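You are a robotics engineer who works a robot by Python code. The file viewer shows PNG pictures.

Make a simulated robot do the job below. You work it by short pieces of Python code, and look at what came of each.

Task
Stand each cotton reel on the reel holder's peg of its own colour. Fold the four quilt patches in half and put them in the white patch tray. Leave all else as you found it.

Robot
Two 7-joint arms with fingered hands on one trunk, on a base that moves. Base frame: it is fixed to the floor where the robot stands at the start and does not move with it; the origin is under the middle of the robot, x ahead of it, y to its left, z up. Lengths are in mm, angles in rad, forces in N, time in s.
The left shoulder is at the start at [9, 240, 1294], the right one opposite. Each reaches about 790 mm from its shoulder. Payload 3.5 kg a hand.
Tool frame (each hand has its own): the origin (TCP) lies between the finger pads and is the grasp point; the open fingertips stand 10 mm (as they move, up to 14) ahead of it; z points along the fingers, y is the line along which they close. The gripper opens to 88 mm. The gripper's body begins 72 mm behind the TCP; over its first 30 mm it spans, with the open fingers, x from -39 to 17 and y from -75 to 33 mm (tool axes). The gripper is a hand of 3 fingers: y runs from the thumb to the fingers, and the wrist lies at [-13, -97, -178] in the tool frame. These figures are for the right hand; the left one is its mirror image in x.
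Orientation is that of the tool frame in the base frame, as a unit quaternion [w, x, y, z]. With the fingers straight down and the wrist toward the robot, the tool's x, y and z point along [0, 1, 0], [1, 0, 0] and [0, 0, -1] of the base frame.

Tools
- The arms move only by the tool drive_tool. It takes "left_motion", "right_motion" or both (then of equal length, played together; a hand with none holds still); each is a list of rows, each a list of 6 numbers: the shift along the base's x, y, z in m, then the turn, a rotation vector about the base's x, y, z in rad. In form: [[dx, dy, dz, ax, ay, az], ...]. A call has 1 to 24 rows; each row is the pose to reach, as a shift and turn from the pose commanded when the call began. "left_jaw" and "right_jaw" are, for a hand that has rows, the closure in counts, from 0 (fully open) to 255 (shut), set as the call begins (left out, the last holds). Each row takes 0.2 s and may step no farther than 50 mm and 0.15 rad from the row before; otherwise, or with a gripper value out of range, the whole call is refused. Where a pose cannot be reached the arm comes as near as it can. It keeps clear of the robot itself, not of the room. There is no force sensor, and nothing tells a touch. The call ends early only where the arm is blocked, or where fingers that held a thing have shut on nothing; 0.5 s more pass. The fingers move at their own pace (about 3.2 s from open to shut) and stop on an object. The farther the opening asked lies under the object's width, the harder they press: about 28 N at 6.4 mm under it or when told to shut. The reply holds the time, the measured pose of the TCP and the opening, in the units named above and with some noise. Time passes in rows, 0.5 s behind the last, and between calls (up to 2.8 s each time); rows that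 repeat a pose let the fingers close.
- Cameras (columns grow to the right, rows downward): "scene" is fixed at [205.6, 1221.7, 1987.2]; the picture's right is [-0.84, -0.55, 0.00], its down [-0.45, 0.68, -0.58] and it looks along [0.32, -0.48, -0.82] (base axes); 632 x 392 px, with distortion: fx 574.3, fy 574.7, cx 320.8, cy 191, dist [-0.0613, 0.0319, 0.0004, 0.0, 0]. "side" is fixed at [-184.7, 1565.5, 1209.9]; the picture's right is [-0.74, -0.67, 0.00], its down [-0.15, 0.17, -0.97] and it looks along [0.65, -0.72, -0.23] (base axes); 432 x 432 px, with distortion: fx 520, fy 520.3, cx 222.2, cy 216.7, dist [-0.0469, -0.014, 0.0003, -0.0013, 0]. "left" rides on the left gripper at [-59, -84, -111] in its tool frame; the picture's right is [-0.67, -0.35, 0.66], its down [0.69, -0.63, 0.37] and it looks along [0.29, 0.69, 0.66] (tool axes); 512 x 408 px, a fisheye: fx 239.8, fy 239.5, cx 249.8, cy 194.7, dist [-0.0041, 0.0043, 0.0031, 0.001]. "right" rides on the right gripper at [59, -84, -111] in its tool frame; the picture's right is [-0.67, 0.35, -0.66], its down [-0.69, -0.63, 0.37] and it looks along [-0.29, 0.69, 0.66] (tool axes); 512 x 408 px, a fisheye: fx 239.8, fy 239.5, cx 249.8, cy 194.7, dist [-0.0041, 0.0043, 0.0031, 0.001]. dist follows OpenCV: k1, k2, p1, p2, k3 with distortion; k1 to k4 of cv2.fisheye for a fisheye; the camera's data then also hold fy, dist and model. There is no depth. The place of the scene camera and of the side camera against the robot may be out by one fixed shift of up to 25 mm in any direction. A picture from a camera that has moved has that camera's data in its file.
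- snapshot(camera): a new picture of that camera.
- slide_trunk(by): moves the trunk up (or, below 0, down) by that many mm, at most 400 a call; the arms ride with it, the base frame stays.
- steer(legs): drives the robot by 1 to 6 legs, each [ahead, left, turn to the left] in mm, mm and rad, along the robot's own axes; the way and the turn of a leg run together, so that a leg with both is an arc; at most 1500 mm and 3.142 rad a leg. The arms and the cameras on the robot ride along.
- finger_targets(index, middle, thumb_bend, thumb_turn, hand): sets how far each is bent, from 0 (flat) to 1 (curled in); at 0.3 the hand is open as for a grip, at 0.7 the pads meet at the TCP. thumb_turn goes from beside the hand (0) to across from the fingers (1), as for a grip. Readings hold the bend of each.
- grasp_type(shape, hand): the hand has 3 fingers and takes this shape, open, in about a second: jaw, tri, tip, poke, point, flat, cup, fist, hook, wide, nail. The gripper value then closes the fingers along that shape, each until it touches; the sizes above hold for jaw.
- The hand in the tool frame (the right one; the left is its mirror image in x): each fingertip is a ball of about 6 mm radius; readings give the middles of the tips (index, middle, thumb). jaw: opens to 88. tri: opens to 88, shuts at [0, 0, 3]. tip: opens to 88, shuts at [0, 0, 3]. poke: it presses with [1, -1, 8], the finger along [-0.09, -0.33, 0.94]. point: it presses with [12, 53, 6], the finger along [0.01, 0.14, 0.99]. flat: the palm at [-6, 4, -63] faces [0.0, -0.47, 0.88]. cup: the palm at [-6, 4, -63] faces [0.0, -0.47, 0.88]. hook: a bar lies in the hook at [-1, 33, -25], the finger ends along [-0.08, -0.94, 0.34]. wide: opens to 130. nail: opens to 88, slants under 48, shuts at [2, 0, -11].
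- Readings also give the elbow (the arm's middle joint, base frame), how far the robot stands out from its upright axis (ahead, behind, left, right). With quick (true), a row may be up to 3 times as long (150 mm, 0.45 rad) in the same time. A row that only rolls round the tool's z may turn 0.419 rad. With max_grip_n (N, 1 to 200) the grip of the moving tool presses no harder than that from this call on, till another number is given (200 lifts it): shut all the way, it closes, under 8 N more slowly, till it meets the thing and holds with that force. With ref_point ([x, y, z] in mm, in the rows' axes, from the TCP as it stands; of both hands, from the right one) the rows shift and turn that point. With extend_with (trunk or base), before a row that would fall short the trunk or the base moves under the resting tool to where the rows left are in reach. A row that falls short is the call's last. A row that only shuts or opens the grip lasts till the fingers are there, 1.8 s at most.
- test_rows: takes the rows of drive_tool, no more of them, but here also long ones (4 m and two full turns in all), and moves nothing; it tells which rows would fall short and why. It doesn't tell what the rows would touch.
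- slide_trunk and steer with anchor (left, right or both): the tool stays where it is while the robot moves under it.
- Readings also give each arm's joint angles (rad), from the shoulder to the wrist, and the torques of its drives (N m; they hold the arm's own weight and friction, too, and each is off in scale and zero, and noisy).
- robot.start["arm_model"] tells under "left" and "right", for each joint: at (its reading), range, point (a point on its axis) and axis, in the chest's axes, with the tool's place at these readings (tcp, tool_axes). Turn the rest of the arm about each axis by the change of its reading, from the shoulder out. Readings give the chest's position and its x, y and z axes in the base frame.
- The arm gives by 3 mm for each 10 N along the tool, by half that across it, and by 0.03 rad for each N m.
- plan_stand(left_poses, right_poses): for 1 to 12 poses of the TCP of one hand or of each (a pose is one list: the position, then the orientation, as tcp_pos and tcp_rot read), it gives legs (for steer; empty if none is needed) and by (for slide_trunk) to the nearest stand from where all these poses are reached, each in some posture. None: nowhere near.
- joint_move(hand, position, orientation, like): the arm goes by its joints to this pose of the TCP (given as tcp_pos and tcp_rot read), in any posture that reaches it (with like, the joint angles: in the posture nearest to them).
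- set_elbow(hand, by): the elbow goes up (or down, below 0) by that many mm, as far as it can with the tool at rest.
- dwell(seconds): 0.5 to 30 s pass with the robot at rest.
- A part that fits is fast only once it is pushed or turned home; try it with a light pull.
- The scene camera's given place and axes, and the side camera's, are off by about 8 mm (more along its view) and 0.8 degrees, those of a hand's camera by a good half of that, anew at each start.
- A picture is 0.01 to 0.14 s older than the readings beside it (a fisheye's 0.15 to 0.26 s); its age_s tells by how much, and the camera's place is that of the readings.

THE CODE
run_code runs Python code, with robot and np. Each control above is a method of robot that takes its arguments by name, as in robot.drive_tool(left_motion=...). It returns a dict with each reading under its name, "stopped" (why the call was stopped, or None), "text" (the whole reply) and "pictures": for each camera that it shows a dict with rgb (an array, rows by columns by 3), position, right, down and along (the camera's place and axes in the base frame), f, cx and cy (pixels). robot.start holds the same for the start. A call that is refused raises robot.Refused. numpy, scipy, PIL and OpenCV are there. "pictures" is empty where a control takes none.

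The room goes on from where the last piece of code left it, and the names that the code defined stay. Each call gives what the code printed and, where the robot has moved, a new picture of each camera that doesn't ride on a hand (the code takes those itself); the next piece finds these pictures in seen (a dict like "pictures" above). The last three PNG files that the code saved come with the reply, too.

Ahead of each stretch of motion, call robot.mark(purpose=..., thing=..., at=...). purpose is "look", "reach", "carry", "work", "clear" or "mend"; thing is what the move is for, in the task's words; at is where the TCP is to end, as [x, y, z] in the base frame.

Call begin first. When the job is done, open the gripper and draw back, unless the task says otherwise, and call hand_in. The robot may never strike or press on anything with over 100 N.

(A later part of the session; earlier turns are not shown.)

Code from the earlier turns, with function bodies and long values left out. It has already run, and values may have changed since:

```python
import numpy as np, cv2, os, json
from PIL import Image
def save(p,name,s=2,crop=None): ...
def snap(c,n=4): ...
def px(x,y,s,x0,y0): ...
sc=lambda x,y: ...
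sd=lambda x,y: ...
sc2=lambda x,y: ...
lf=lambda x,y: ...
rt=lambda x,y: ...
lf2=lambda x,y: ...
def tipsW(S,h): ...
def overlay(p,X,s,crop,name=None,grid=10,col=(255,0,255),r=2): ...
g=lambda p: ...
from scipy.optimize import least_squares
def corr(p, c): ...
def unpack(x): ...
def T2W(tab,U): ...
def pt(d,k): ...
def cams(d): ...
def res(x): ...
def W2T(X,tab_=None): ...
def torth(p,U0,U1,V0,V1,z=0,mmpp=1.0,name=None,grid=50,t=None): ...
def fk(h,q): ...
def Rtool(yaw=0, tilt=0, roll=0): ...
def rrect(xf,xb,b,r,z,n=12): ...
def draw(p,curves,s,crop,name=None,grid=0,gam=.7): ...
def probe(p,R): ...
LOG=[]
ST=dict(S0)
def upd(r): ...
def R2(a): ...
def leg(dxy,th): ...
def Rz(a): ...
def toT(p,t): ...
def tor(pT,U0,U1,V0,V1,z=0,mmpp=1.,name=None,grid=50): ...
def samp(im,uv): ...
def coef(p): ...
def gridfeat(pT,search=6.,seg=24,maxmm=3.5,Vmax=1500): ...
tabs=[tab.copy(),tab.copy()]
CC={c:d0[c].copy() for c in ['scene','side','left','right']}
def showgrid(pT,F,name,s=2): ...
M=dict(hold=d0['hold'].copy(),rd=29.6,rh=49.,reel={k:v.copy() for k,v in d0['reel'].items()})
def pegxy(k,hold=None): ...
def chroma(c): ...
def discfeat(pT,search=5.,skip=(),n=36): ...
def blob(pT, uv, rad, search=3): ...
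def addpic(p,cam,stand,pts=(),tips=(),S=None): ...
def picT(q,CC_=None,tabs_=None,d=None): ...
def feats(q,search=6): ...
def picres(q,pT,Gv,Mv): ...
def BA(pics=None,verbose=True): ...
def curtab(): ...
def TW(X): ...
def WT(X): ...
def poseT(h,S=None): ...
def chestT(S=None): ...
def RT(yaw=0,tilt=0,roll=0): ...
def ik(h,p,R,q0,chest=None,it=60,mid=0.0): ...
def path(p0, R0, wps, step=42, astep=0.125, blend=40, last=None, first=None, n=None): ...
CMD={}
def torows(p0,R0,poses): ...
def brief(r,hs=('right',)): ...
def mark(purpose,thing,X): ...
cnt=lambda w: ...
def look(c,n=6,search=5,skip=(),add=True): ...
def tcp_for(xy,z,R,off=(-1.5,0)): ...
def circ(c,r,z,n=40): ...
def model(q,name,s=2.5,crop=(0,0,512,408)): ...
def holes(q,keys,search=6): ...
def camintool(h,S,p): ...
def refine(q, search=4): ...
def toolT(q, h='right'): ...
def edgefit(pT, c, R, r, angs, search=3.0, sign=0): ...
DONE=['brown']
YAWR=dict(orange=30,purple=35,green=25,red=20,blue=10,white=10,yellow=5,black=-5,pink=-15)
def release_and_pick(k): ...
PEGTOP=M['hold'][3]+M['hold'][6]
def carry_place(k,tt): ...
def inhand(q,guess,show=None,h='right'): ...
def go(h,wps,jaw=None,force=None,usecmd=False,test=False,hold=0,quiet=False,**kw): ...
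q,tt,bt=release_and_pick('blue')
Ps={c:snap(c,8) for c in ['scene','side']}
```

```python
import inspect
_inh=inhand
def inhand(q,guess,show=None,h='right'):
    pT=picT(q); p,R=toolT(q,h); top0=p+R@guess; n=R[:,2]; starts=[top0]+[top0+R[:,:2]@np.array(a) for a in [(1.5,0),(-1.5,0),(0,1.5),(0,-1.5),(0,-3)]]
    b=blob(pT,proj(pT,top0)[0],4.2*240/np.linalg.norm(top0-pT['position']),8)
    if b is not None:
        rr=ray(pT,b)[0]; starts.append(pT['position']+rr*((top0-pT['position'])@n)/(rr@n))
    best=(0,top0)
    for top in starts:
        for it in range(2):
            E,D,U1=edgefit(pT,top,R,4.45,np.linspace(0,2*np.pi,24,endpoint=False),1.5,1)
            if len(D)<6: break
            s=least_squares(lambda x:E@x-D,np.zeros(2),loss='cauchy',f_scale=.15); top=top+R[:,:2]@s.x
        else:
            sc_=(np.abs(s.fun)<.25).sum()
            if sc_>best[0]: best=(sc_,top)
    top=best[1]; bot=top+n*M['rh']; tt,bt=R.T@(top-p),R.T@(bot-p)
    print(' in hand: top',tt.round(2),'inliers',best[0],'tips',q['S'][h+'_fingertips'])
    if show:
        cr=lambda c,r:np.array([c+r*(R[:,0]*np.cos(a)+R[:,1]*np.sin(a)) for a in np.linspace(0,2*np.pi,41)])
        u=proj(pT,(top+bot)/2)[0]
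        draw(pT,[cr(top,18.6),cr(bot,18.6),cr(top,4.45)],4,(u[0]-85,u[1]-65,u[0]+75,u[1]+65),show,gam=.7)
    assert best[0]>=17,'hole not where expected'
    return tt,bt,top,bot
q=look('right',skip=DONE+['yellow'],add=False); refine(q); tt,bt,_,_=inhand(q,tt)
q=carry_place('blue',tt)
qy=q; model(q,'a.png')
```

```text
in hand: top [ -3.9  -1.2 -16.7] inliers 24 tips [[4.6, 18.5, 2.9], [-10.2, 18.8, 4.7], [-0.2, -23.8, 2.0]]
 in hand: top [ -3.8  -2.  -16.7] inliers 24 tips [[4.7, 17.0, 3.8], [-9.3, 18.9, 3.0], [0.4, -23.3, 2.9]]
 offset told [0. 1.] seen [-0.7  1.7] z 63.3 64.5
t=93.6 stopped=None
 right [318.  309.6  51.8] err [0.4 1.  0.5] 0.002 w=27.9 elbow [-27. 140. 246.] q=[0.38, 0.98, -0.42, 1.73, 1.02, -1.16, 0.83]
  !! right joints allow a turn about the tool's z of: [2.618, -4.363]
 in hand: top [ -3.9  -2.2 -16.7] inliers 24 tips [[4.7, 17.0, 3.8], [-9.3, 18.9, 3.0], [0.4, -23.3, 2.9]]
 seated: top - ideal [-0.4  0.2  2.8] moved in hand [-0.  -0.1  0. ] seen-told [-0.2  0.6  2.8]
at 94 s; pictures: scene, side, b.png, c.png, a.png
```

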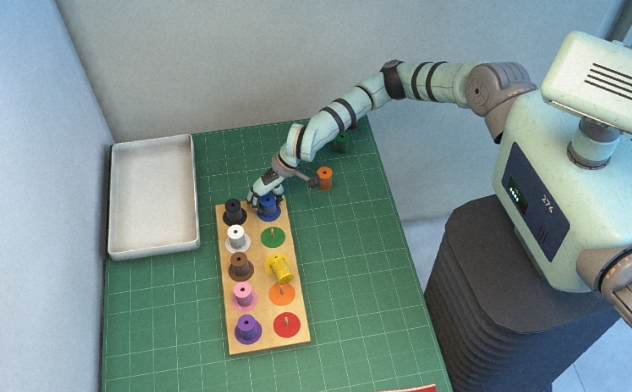

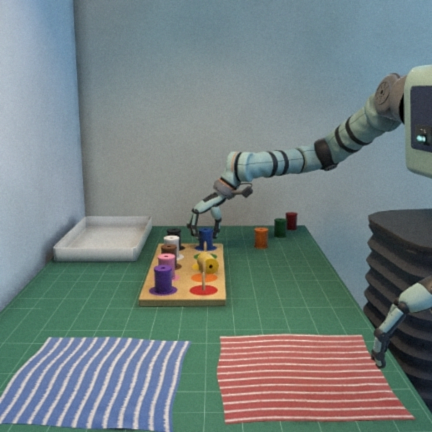

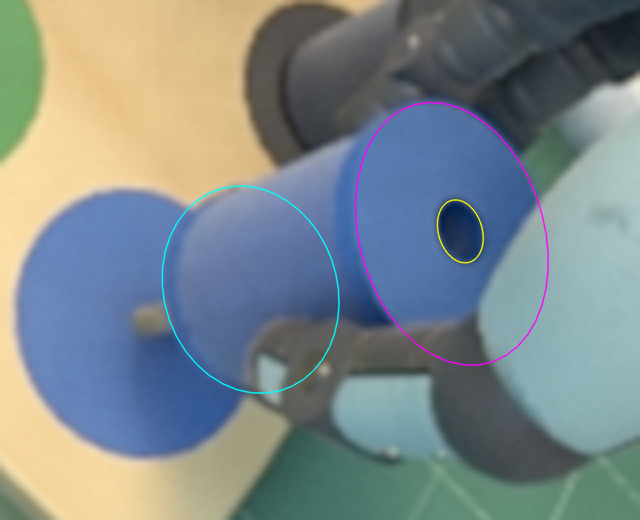

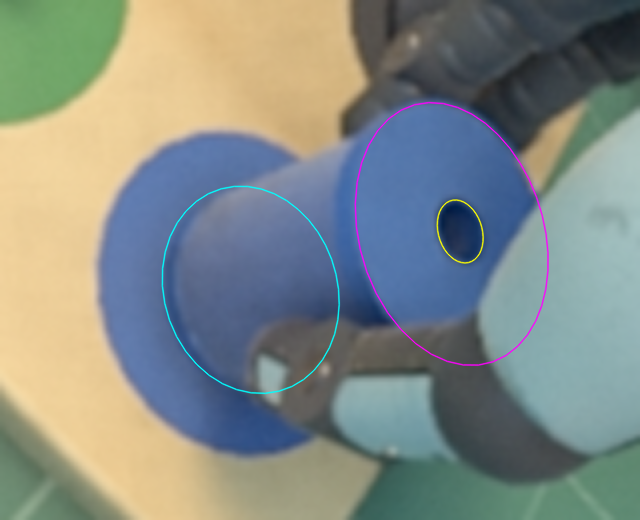

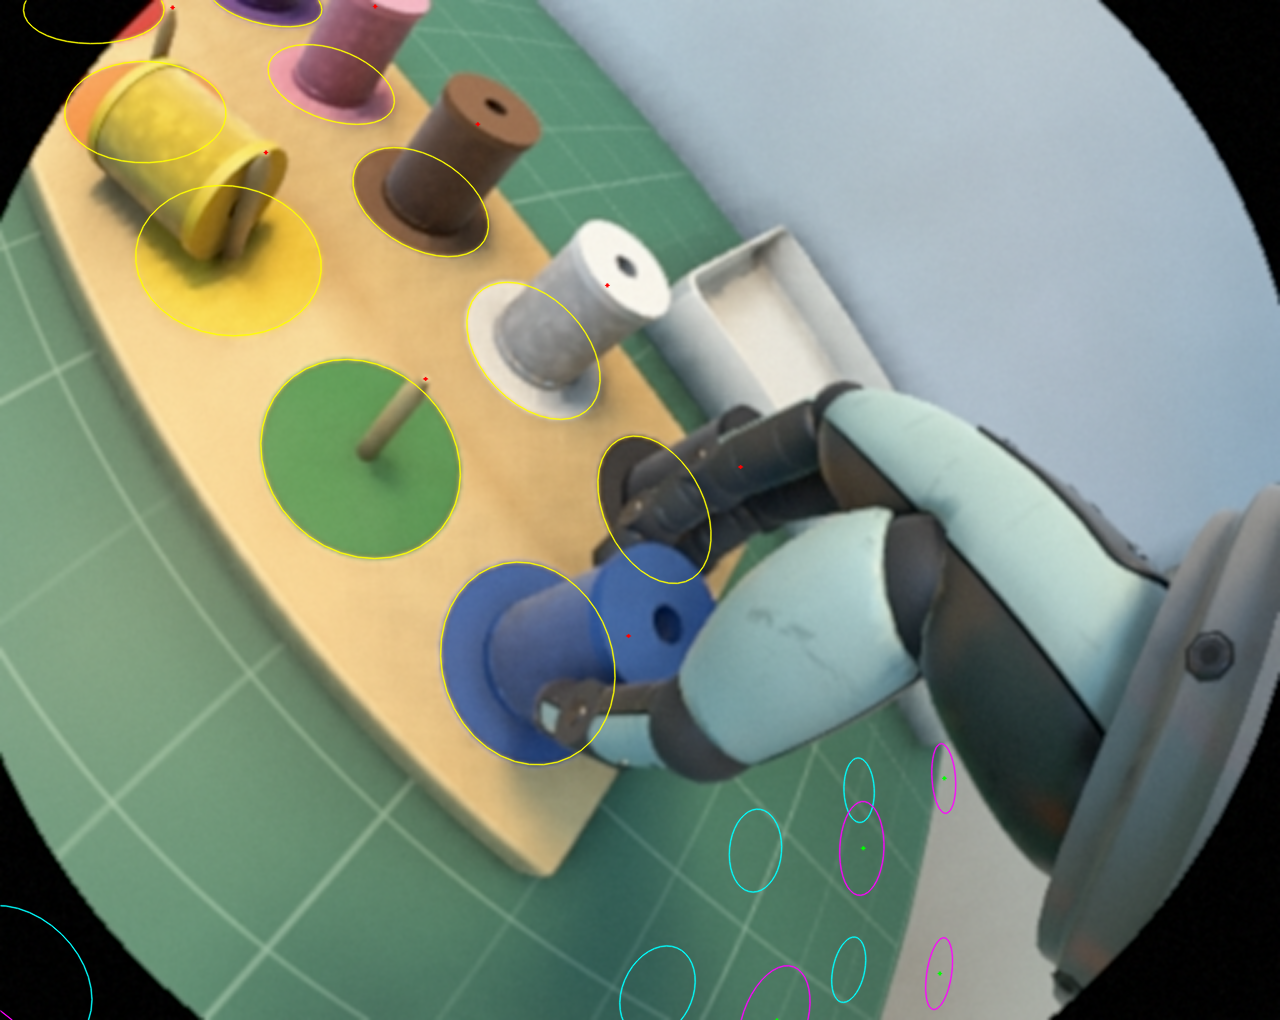

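```python
def fixT(c,p=None,n=8):
    p=p or snap(c,n); return toT(corr(p,CC[c]),tabs[0])
Fs={c:fixT(c) for c in ['scene','side']}
topY,e=tri([(Fs['scene'],[285.4,279.1]),(Fs['side'],[210.3,266.1])]); print(topY,e)
def cyl(top,ax,r=18.7):
    ax=ax/np.linalg.norm(ax); a=np.cross(ax,[.3,.1,1]); a/=np.linalg.norm(a); b=np.cross(ax,a); th=np.linspace(0,2*np.pi,41)
    cr=lambda c,r:c+r*(np.outer(np.cos(th),a)+np.outer(np.sin(th),b))
    return [cr(top,r),cr(top-ax*50.2,r),cr(top,4.45)]
def showY(top,ax,qq=None):
    cv=cyl(top,ax); ims=[]
    for p,s_,w in [(Fs['scene'],10,25),(Fs['side'],10,25),(picT(qq or qy),4,62.5)]:
        u=proj(p,top-ax*25)[0]; u=np.maximum(u,w)
        im=draw(p,cv,s_,(u[0]-w,u[1]-w,u[0]+w+2,u[1]+w+2),gam=1.); ims.append(im[:500,:500])
    Image.fromarray(np.hstack(ims)).save('a.png')
an=np.radians(18); axY=np.array([-np.sin(an),np.cos(an),0]); topY[2]=37.1; showY(topY,axY)
```

```text
[302.9 505.6  35.4] [[0.2, -0.0], [-0.2, 0.0]]
at 94 s; pictures: a.png
```

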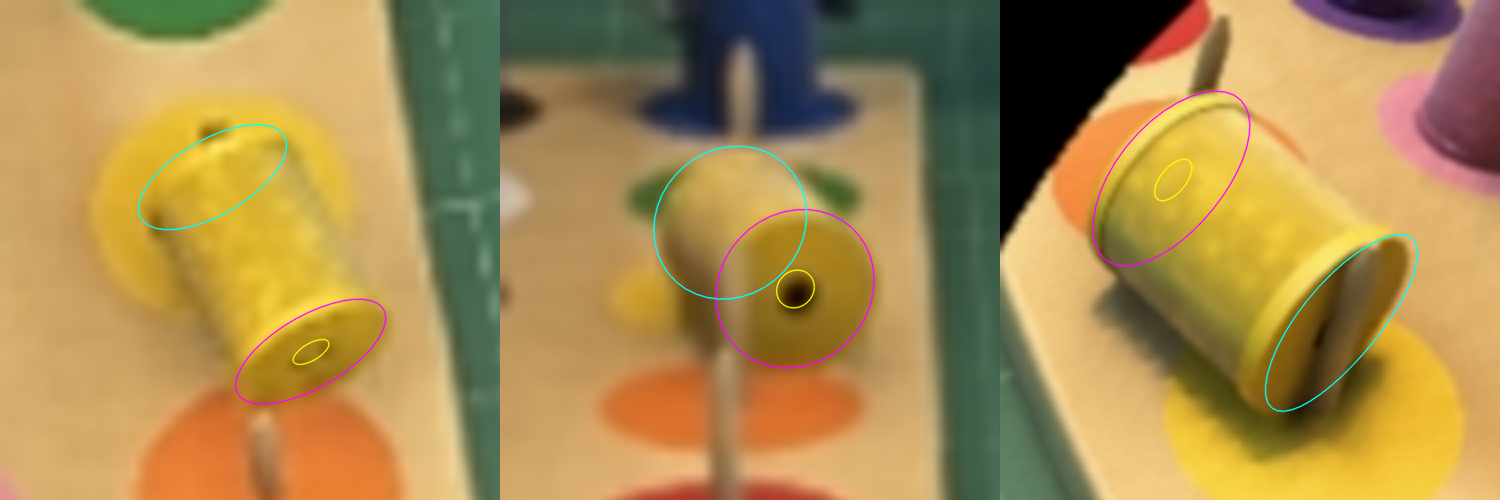

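```python
an=np.radians(17); axY=np.array([-np.sin(an),np.cos(an),0]); topY=np.array([303,507.5,36.9])
Rg=RT(17,0,-40); tg=topY-axY*19.5+[0,0,1]+Rg[:,1]*1.5; print(tg)
for nm,p_,R_ in [('grasp',tg,Rg),('lift',tg+[0,0,70],Rg),('mid',tg+[0,-15,85],RT(0,0,5)),('hover',[317,455,97],RT(-15,0,50)),('seat',[317,455,50],RT(-15,0,50))]:
    o=ik('right',p_,R_,ST['right_joint angles'],mid=.3); print(nm,o[0].round(2).tolist(),round(o[1],2),o[2][3],o[2][5])
p0,R0=CMD['right']
mark('clear','blue cotton reel',np.r_[p0[:2],100])
go('right',[],jaw=cnt(58),hold=1,usecmd=True,quiet=True)
mark('mend','yellow cotton reel',tg)
go('right',[(np.r_[p0[:2],118],R0),(np.r_[tg[:2],112],Rg),(np.r_[tg[:2],82],Rg)],usecmd=True,blend=[25,15],last=4)
qy=look('right',skip=DONE+['yellow'],add=False); refine(qy); print(toolT(qy)[0]-poseT('right')[0]); Fs={c:fixT(c) for c in ['scene','side']}
showY(topY,axY); draw(picT(qy),cyl(topY,axY),2.5,(0,0,512,408),'b.png',gam=1);
```

```text
[310.1 489.3  37.9]
grasp [0.61, 0.32, -0.74, 1.59, 0.28, -1.88, 1.02] 0.0 [ 23.1 325.8 162.9] [186.9 561.  182.2]
lift [0.63, 0.28, -0.61, 1.75, 0.38, -2.1, 0.94] 0.0 [ 28.9 337.2 165.6] [187.  561.  252.2]
mid [0.72, 0.78, -0.67, 1.91, 1.02, -1.71, 1.6] 0.0 [ 56.9 211.2 245. ] [213.3 446.1 298.9]
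hover [0.23, 0.57, -0.2, 1.85, 0.86, -0.92, 1.32] 0.0 [-68.7 216.4 154.9] [186.1 340.6 201.6]
seat [0.21, 0.54, -0.25, 1.73, 0.83, -0.75, 1.2] 0.0 [-75.9 222.7 149.1] [186.1 340.6 154.6]
t=98.5 stopped=None
 right [311.2 489.7  81.8] err [ 1.   0.4 -0.2] 0.003 w=59.8 elbow [ 72. 298. 213.] q=[0.8, 0.49, -0.93, 1.71, 0.65, -2.1, 1.3]
  !! right joints allow a turn about the tool's z of: [1.571, -2.618]
[-1.2  0.9  0.7]
at 99 s; pictures: scene, side, a.png, b.png
```

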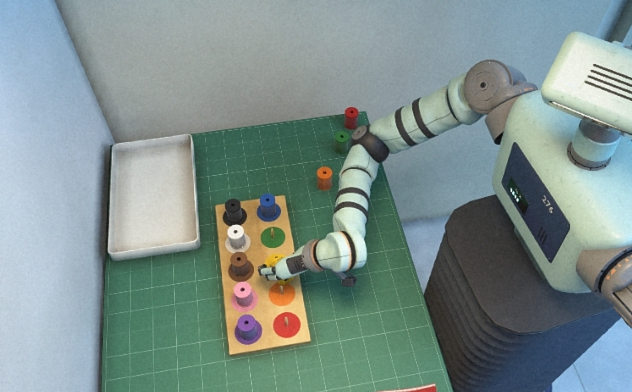

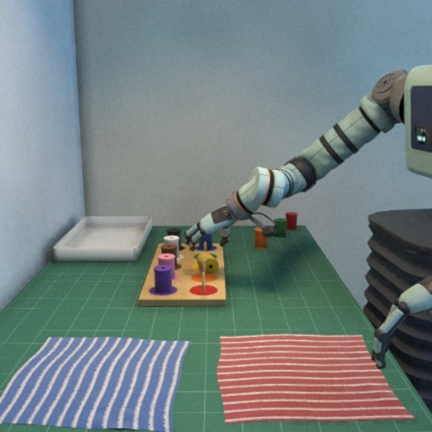

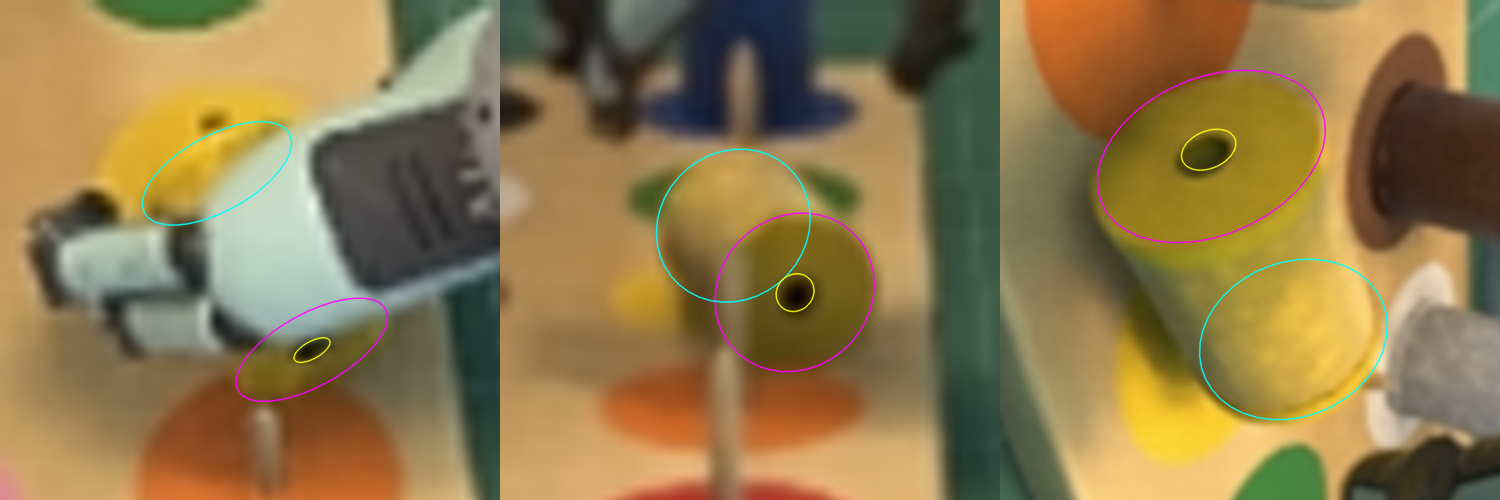

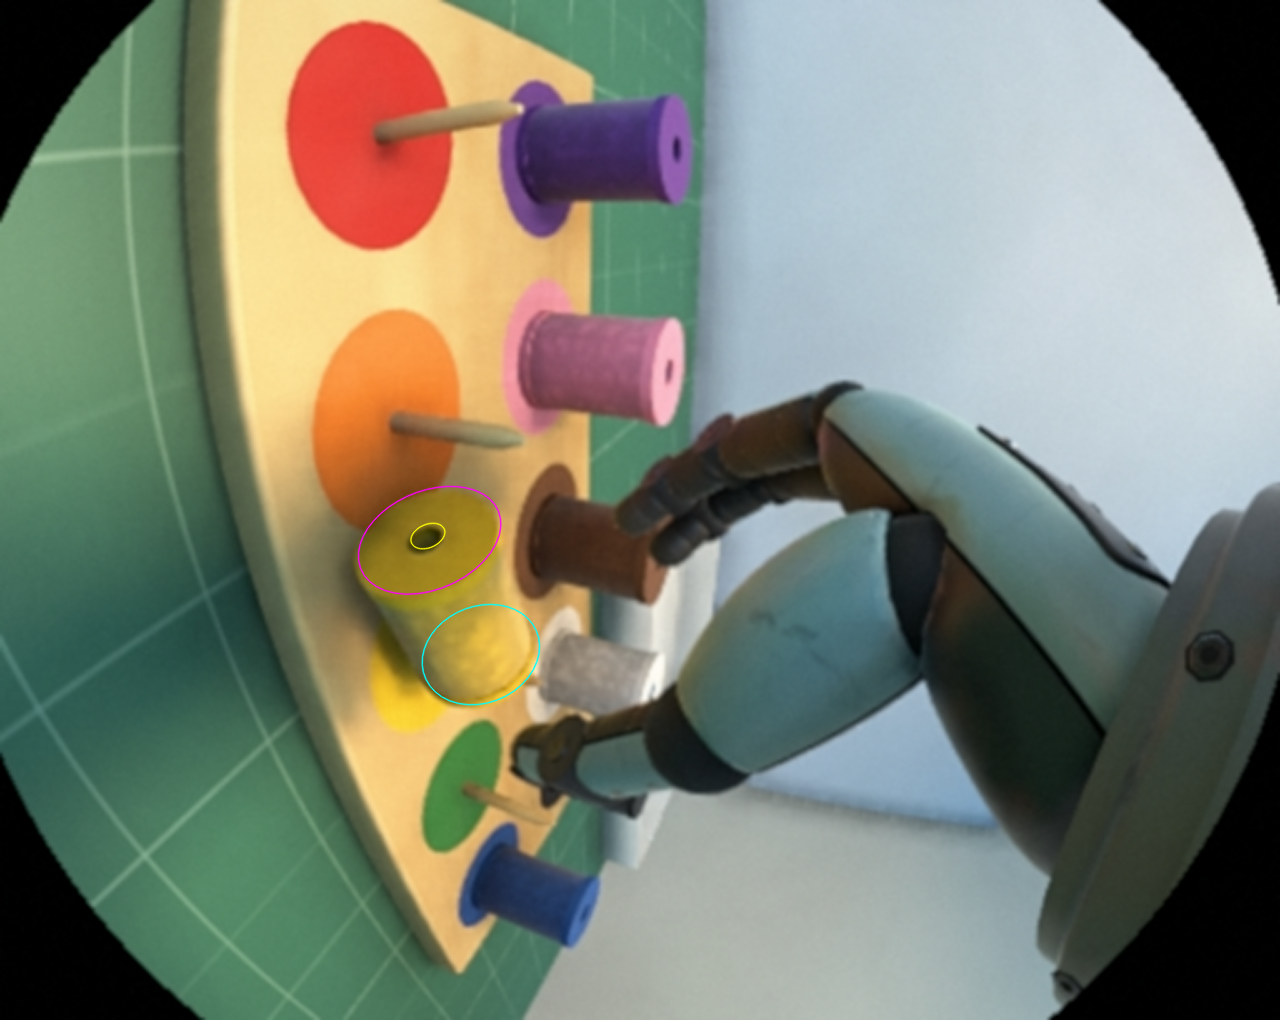

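```python
tg2=tg+[0,-.5,-.8]
mark('mend','yellow cotton reel',tg2)
go('right',[(tg2,Rg)],usecmd=True,step=20,last=4)
go('right',[],jaw=255,force=10,hold=1,usecmd=True); print(ST['right_fingertips'])
qy=look('right',skip=DONE+['yellow'],add=False); refine(qy); print(toolT(qy)[0]-poseT('right')[0]); Fs={c:fixT(c) for c in ['scene','side']}
showY(topY,axY); draw(picT(qy),cyl(topY,axY),4,(120,100,400,350),'b.png',gam=.8);
```

```text
t=100.0 stopped=None
 right [310.9 489.5  37.3] err [0.7 0.7 0.2] 0.004 w=59.8 elbow [ 68. 300. 209.] q=[0.79, 0.48, -1.02, 1.61, 0.56, -1.96, 1.32]
  !! right joints allow a turn about the tool's z of: [1.571, -2.443]
t=102.1 stopped=None
 right [310.7 489.5  37.3] err [0.5 0.7 0.2] 0.003 w=29.9 elbow [ 68. 300. 209.] q=[0.79, 0.49, -1.02, 1.61, 0.56, -1.96, 1.32]
  !! right joints allow a turn about the tool's z of: [1.571, -2.443]
[[5.0, 17.7, 2.5], [-8.8, 18.2, 3.0], [-0.6, -26.3, 2.9]]
[-0.6  0.1  0.4]
at 102 s; pictures: scene, side, a.png, b.png
```

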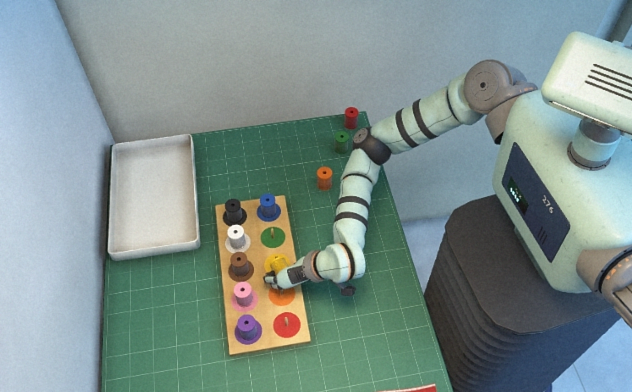

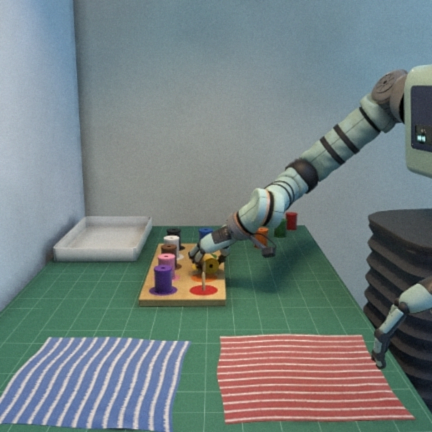

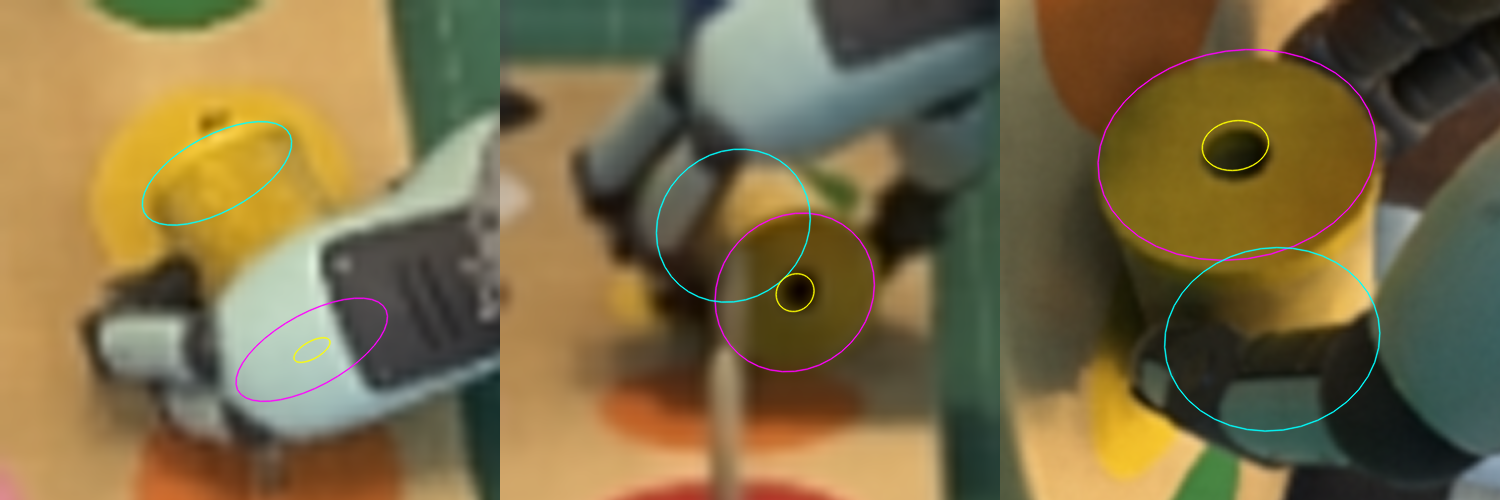

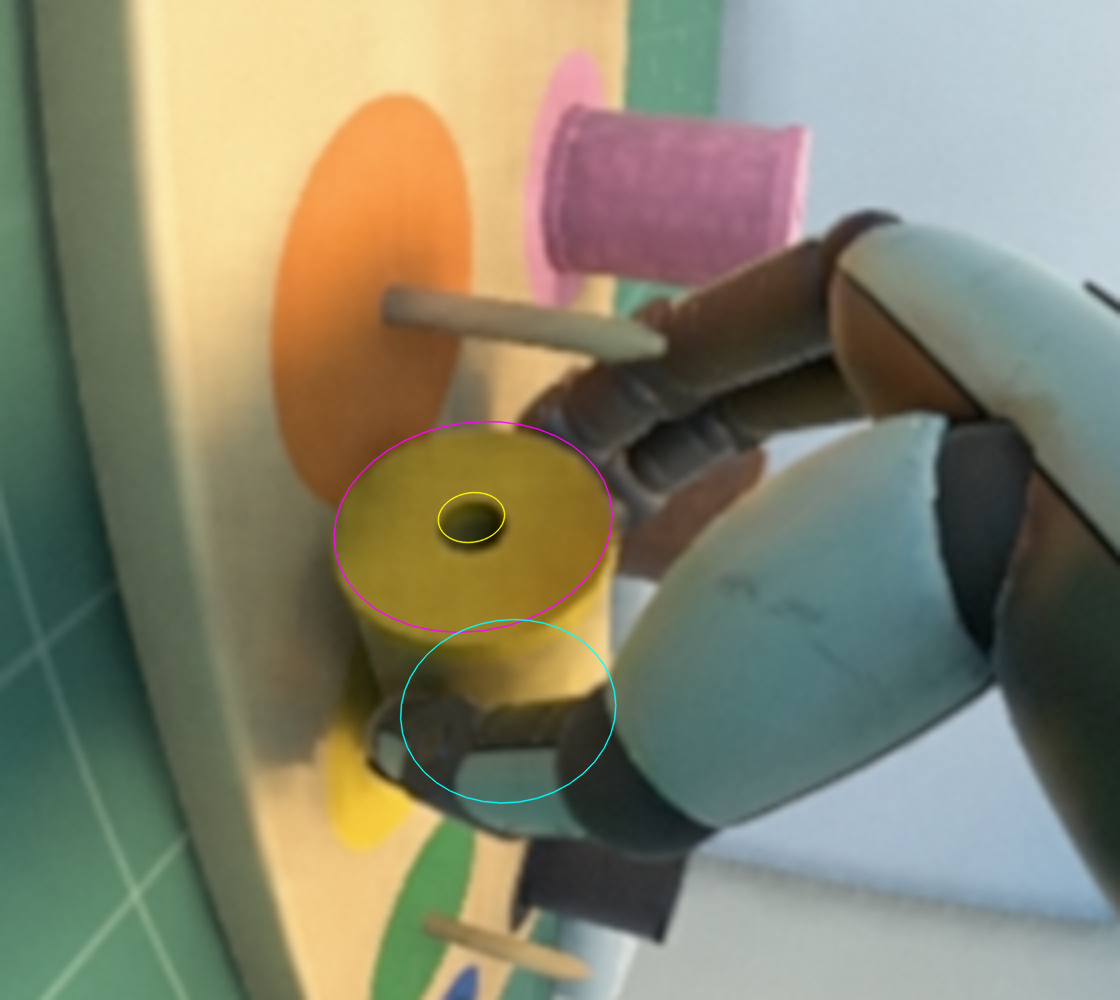

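```python
p,R=toolT(qy); topY2=topY-Rg[:,1]*1.4
tY=R.T@(topY2-p); aY=R.T@axY; print(tY,aY*1000); bY=tY-aY*50.2
Rh=RT(-15,0,50)
# make the reel's axis exactly vertical
v=Rh@aY; Rh=Rot.from_rotvec(np.cross(v,[0,0,1])).as_matrix()@Rh
hov=np.array([*pegxy('yellow'),PEGTOP+7])-Rh@bY; print(hov)
p0,R0=CMD['right']
mark('mend','yellow cotton reel',hov)
go('right',[(p0+axY*3+[0,0,62],R0),(np.r_[(p0[:2]+hov[:2])/2,122],RT(1,0,5)),(hov+[0,0,14],Rh),(hov,Rh)],usecmd=True,blend=[20,60,10],first=8,last=3,astep=.14); print(ST['right_fingertips'])
qy=look('right',skip=DONE+['yellow'],add=False); refine(qy); print(toolT(qy)[0]-poseT('right')[0]); Fs={c:fixT(c) for c in ['scene','side']}
p,R=toolT(qy); showY(p+R@tY,R@aY); draw(picT(qy),cyl(p+R@tY,R@aY)+[np.array([[*pegxy('yellow'),18.3],[*pegxy('yellow'),PEGTOP]])],4,(120,100,400,408),'b.png',gam=.8);
```

```text
[ 15.3  -2.9 -11.8] [ 765.    -1.8 -644. ]
[319.4 454.   95.9]
t=106.4 stopped=None
 right [320.5 454.4  96.2] err [1.1 0.4 0.3] 0.005 w=30.3 elbow [-66. 214. 159.] q=[0.24, 0.59, -0.21, 1.84, 0.86, -0.9, 1.33]
  !! right joints allow a turn about the tool's z of: [1.396, -0.524]
[[5.0, 17.7, 2.5], [-10.3, 17.8, 3.4], [-0.2, -27.1, 3.2]]
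[-0.8  1.2  0.4]
at 106 s; pictures: scene, side, a.png, b.png
```

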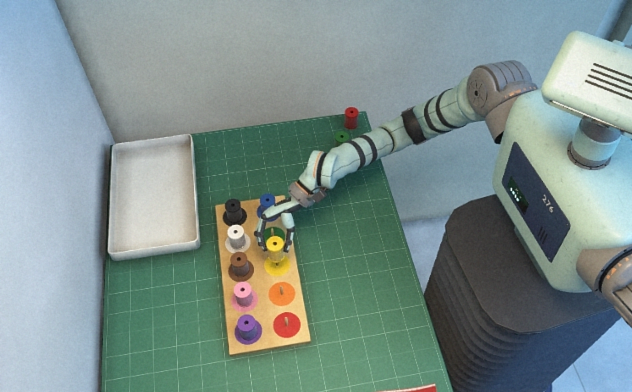

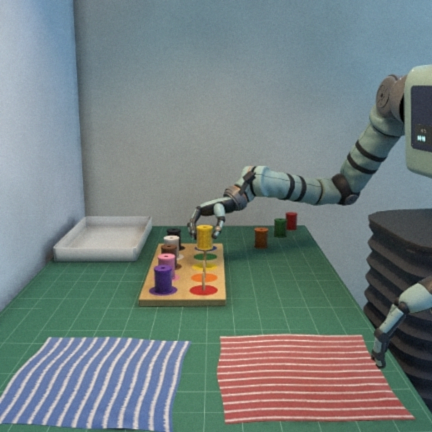

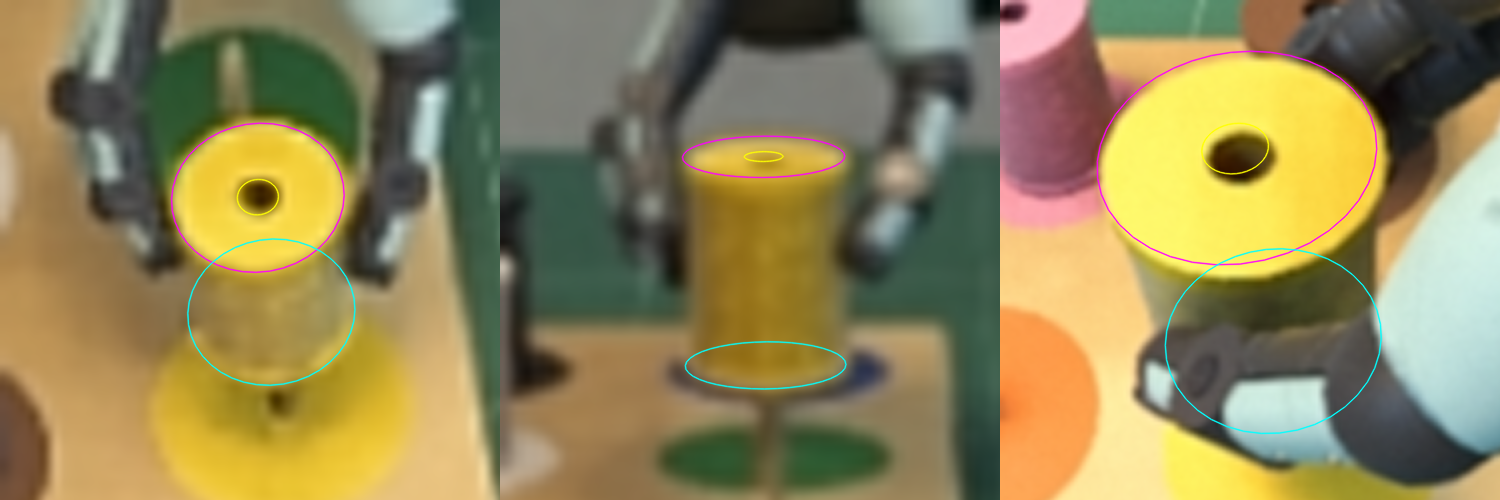

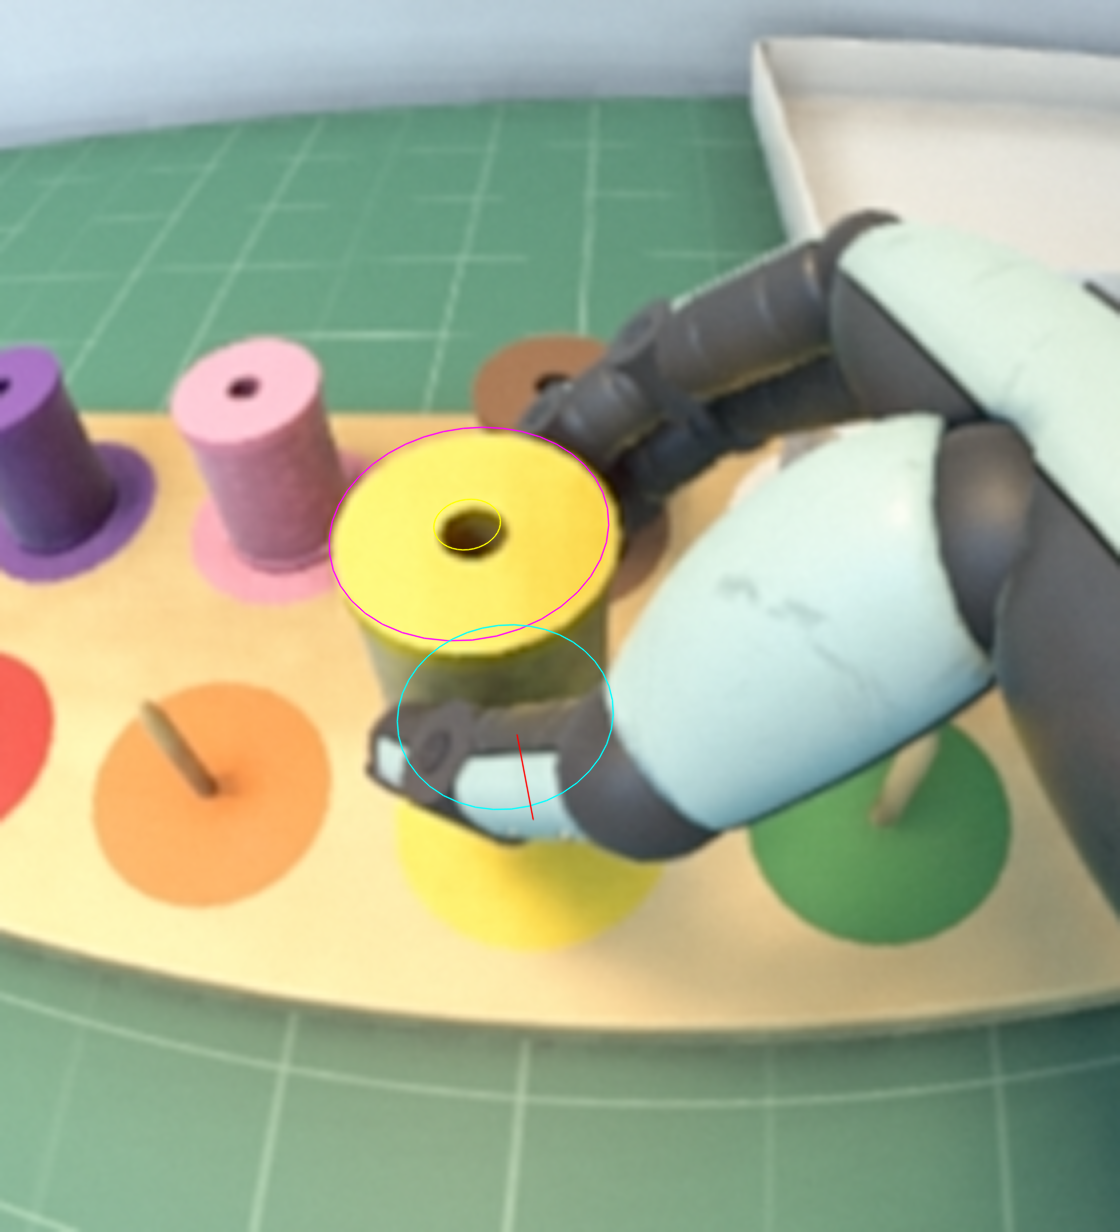

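```python
p,R=toolT(qy); t0_=p+R@tY; pT=picT(qy)
uh=blob(pT,proj(pT,t0_)[0],7,6); us=blob(Fs['scene'],proj(Fs['scene'],t0_)[0],1.8,2)
top,e=tri([(pT,uh),(Fs['scene'],us)]); print(t0_,top,e)
bot=top-R@aY*50.2; e=bot[:2]-pegxy('yellow'); print('offset',e,bot[2])
showY(top,R@aY)
assert np.linalg.norm(e)<3.5
p0,R0=CMD['right']; end=p0+np.r_[-e,-(bot[2]-M['hold'][3])+.3]
mark('mend','yellow cotton reel',end)
go('right',[(p0+np.r_[-e,-4],R0),(end,R0)],usecmd=True,blend=2,first=4,step=11,last=4)
qy=look('right',skip=DONE+['yellow'],add=False); refine(qy); Fs={c:fixT(c) for c in ['scene','side']}
showY(np.r_[pegxy('yellow'),68.5],np.array([0,0,1.]))
```

```text
[317.2 457.2 115.9] [316.4 456.5 114.8] [[0.3, -0.3], [0.1, 0.1]]
offset [-0.6  0.9] 64.55978830433705
t=108.2 stopped=None
 right [320.5 453.3  50.5] err [0.5 0.2 0.5] 0.005 w=30.6 elbow [-73. 221. 152.] q=[0.22, 0.56, -0.26, 1.72, 0.83, -0.75, 1.21]
  !! right joints allow a turn about the tool's z of: [2.618, -0.349]
at 108 s; pictures: scene, side, a.png
```

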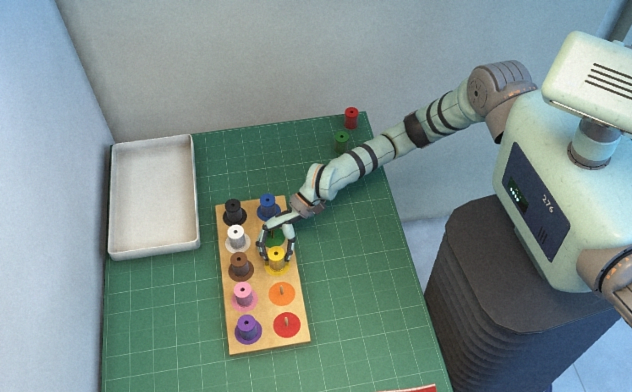

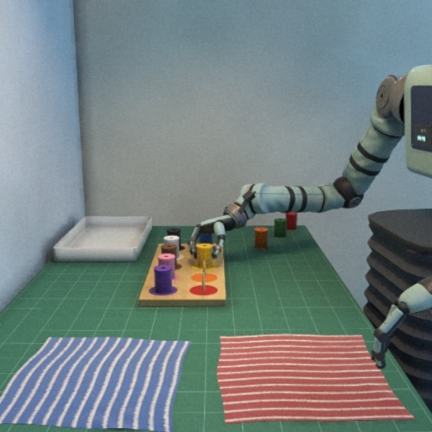

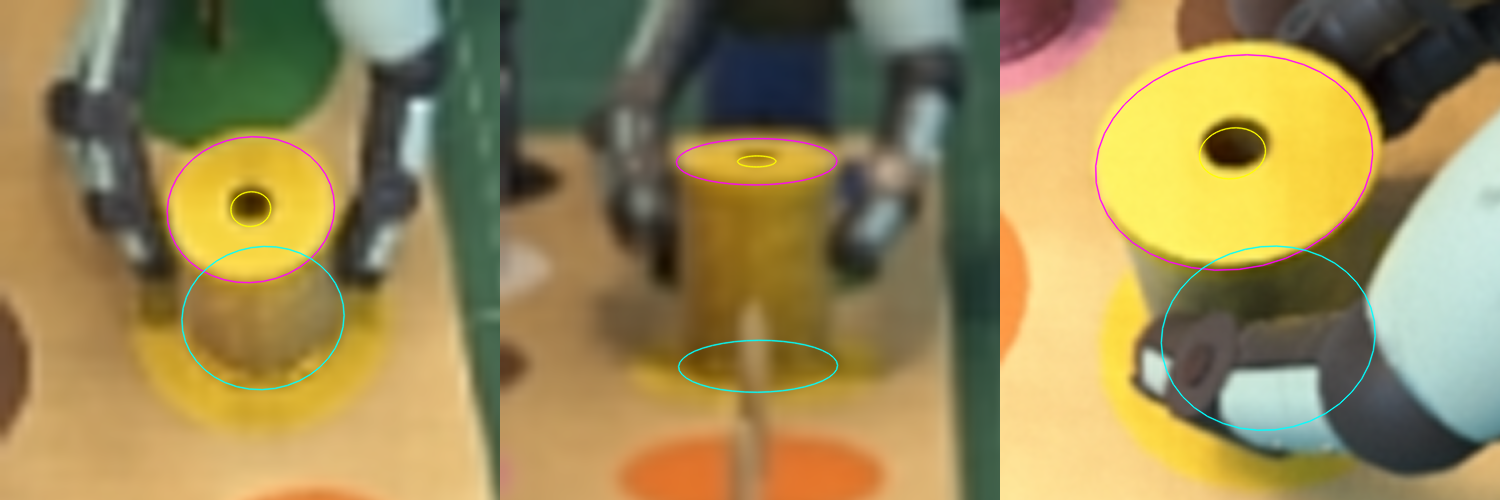

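```python
DONE.append('yellow')
q,tt,bt=release_and_pick('green')
q=carry_place('green',tt)
```

```text
green arrived [0.7 0.8 0.5]
t=115.8 stopped=None
 right [ 98.8 126.9  33.3] err [0.7 0.4 0.3] 0.006 w=29.2 elbow [-252.   84.  317.] q=[-0.65, 1.1, 0.28, 1.86, 1.71, -0.76, -0.41]
  !! right joints allow a turn about the tool's z of: [4.189, -4.014]
 seen-told [ 0.3 -0.3  0.4] 60 13
 in hand: top [ -1.9  -0.8 -16.9] inliers 23 tips [[5.4, 20.4, 4.8], [-9.7, 20.0, 4.1], [-0.5, -24.7, 3.4]]
 in hand: top [ -2.9  -1.2 -16.9] inliers 23 tips [[4.4, 19.0, 3.1], [-8.8, 19.2, 3.4], [0.5, -22.7, 1.6]]
 offset told [ 1.  -0.3] seen [0.7 0.1] z 63.3 63.8
t=121.3 stopped=None
 right [317.  383.2  51.4] err [0.3 0.5 0.3] 0.004 w=29.9 elbow [  1. 170. 233.] q=[0.49, 0.88, -0.56, 1.78, 0.91, -1.29, 1.05]
  !! right joints allow a turn about the tool's z of: [2.443, -4.538]
 in hand: top [ -2.4  -0.9 -16.9] inliers 24 tips [[4.3, 19.5, 2.3], [-10.5, 18.6, 2.6], [1.6, -23.5, 2.6]]
 seated: top - ideal [-0.3  0.1  0.4] moved in hand [0.6 0.3 0. ] seen-told [-0.  -0.   0.7]
at 121 s; pictures: scene, side, a.png, b.png, c.png
```

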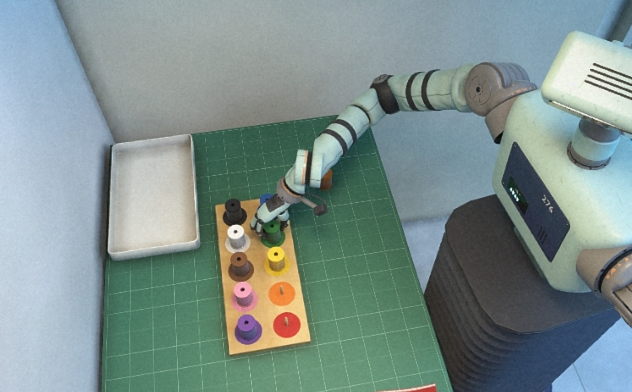

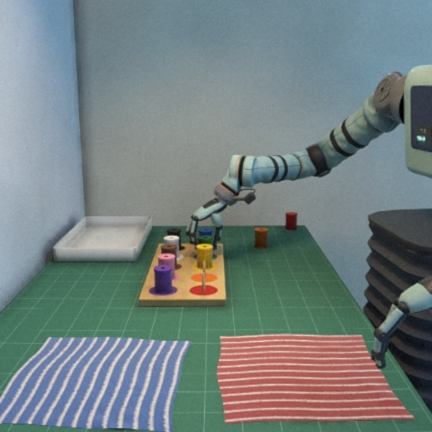

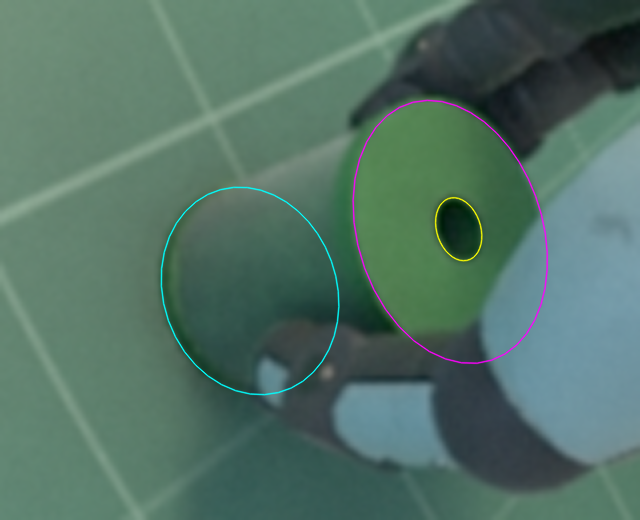

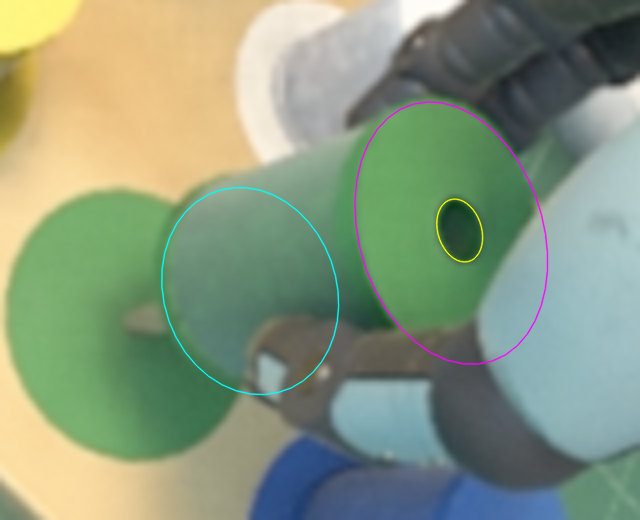

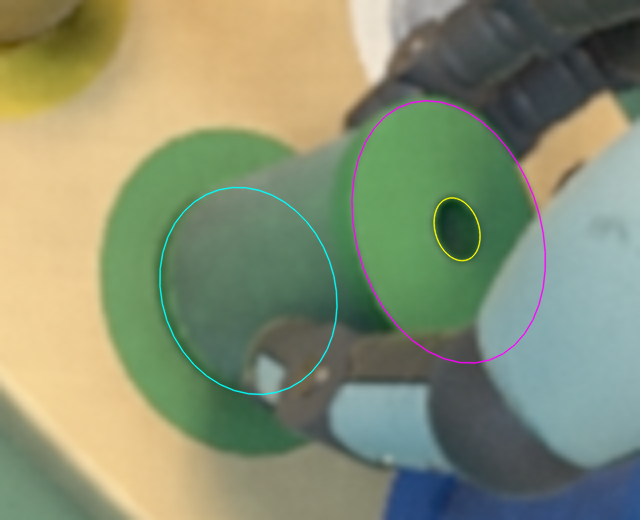

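```python
q,tt,bt=release_and_pick('orange')
q=carry_place('orange',tt)
```

```text
orange arrived [-0.1  0.4  0.4]
t=127.3 stopped=None
 right [164.8 237.2  33.6] err [-0.1  0.4  0.6] 0.004 w=29.6 elbow [-150.   68.  332.] q=[-0.25, 1.34, -0.2, 2.0, 1.27, -0.62, 0.19]
  !! right joints allow a turn about the tool's z of: [4.014, -4.189]
 seen-told [ 0.3 -0.1  0.4] 66 14
 in hand: top [ -2.1  -1.1 -16.6] inliers 23 tips [[5.7, 20.0, 4.1], [-9.9, 20.4, 3.5], [-0.8, -24.0, 3.1]]
 in hand: top [ -1.9  -1.  -16.6] inliers 24 tips [[4.7, 19.8, 3.3], [-9.9, 20.4, 3.5], [-0.8, -24.0, 3.1]]
 offset told [0.5 0.7] seen [0.3 1.5] z 63.2 65.8
t=132.1 stopped=None
 right [317.2 532.6  51.7] err [0.2 1.2 0.2] 0.008 w=30.3 elbow [ 60. 260. 218.] q=[0.73, 0.6, -0.78, 1.68, 0.83, -1.45, 1.24]
  !! right joints allow a turn about the tool's z of: [1.92, -2.269]
 in hand: top [ -2.   -0.9 -16.6] inliers 24 tips [[4.7, 19.8, 3.3], [-9.9, 20.4, 3.5], [-0.8, -24.0, 3.1]]
 seated: top - ideal [-0.3  0.1  3.3] moved in hand [-0.1  0.1 -0. ] seen-told [-0.4  0.   3.5]
at 132 s; pictures: scene, side, a.png, b.png, c.png
```

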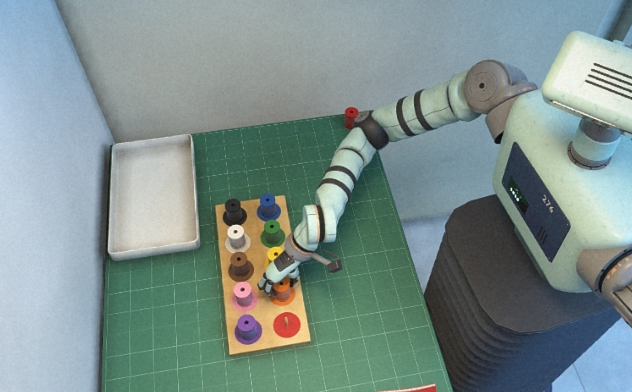

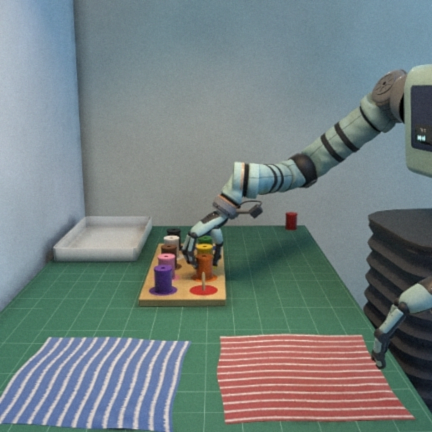

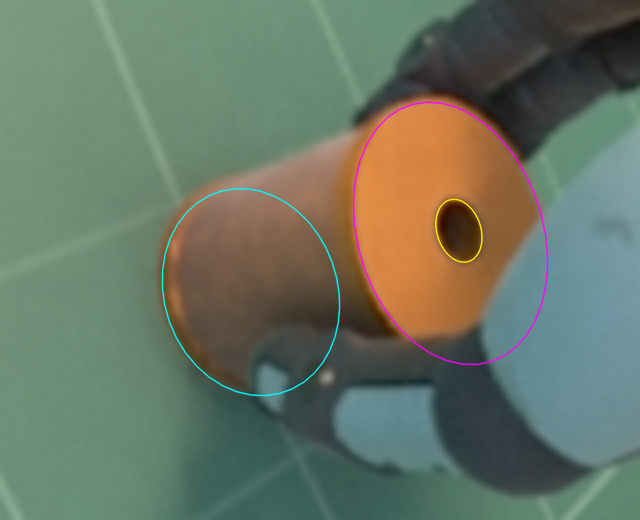

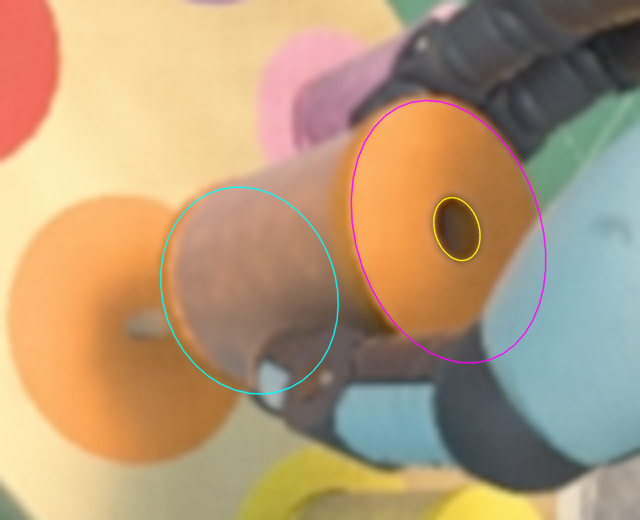

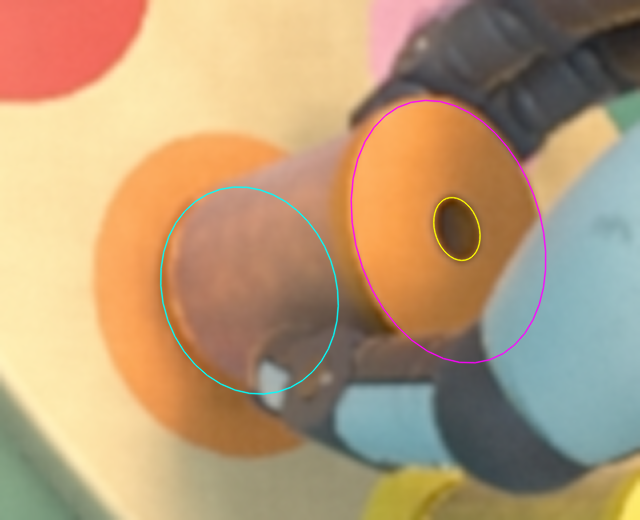

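```python
YAWR['red']=-3
q,tt,bt=release_and_pick('red')
q=carry_place('red',tt)
```

```text
red arrived [1.1 0.3 0.3]
t=140.4 stopped=None
 right [55.9 44.7 33.3] err [1.1 0.3 0.3] 0.005 w=29.6 elbow [-304.  108.  308.] q=[-0.78, 0.94, 0.46, 1.83, 1.45, -0.72, -0.01]
  !! right joints allow a turn about the tool's z of: [3.665, -4.014]
 seen-told [0.6 0.4 0.3] 73 0
 in hand: top [ -3.9  -2.4 -16.9] inliers 24 tips [[5.2, 16.7, 2.2], [-10.4, 18.9, 2.7], [-0.5, -24.0, 3.1]]
 in hand: top [ -4.1  -2.1 -16.9] inliers 24 tips [[5.2, 16.7, 2.2], [-8.1, 18.9, 3.8], [0.3, -24.1, 2.0]]
 offset told [1.1 0.3] seen [0.8 1.6] z 63.0 62.8
t=147.3 stopped=None
 right [318.  608.9  52. ] err [0.5 0.2 0.6] 0.007 w=28.6 elbow [ 69. 331. 202.] q=[0.79, 0.37, -0.78, 1.54, 0.72, -1.53, 1.28]
  !! right joints allow a turn about the tool's z of: [1.745, -1.92]
 in hand: top [ -3.8  -2.3 -16.9] inliers 24 tips [[5.2, 16.7, 2.2], [-8.1, 18.9, 3.8], [0.3, -24.1, 2.0]]
 seated: top - ideal [-0.9 -0.2  2.6] moved in hand [ 0.3 -0.1  0. ] seen-told [-0.7  0.3  2.2]
at 147 s; pictures: scene, side, a.png, b.png, c.png
```

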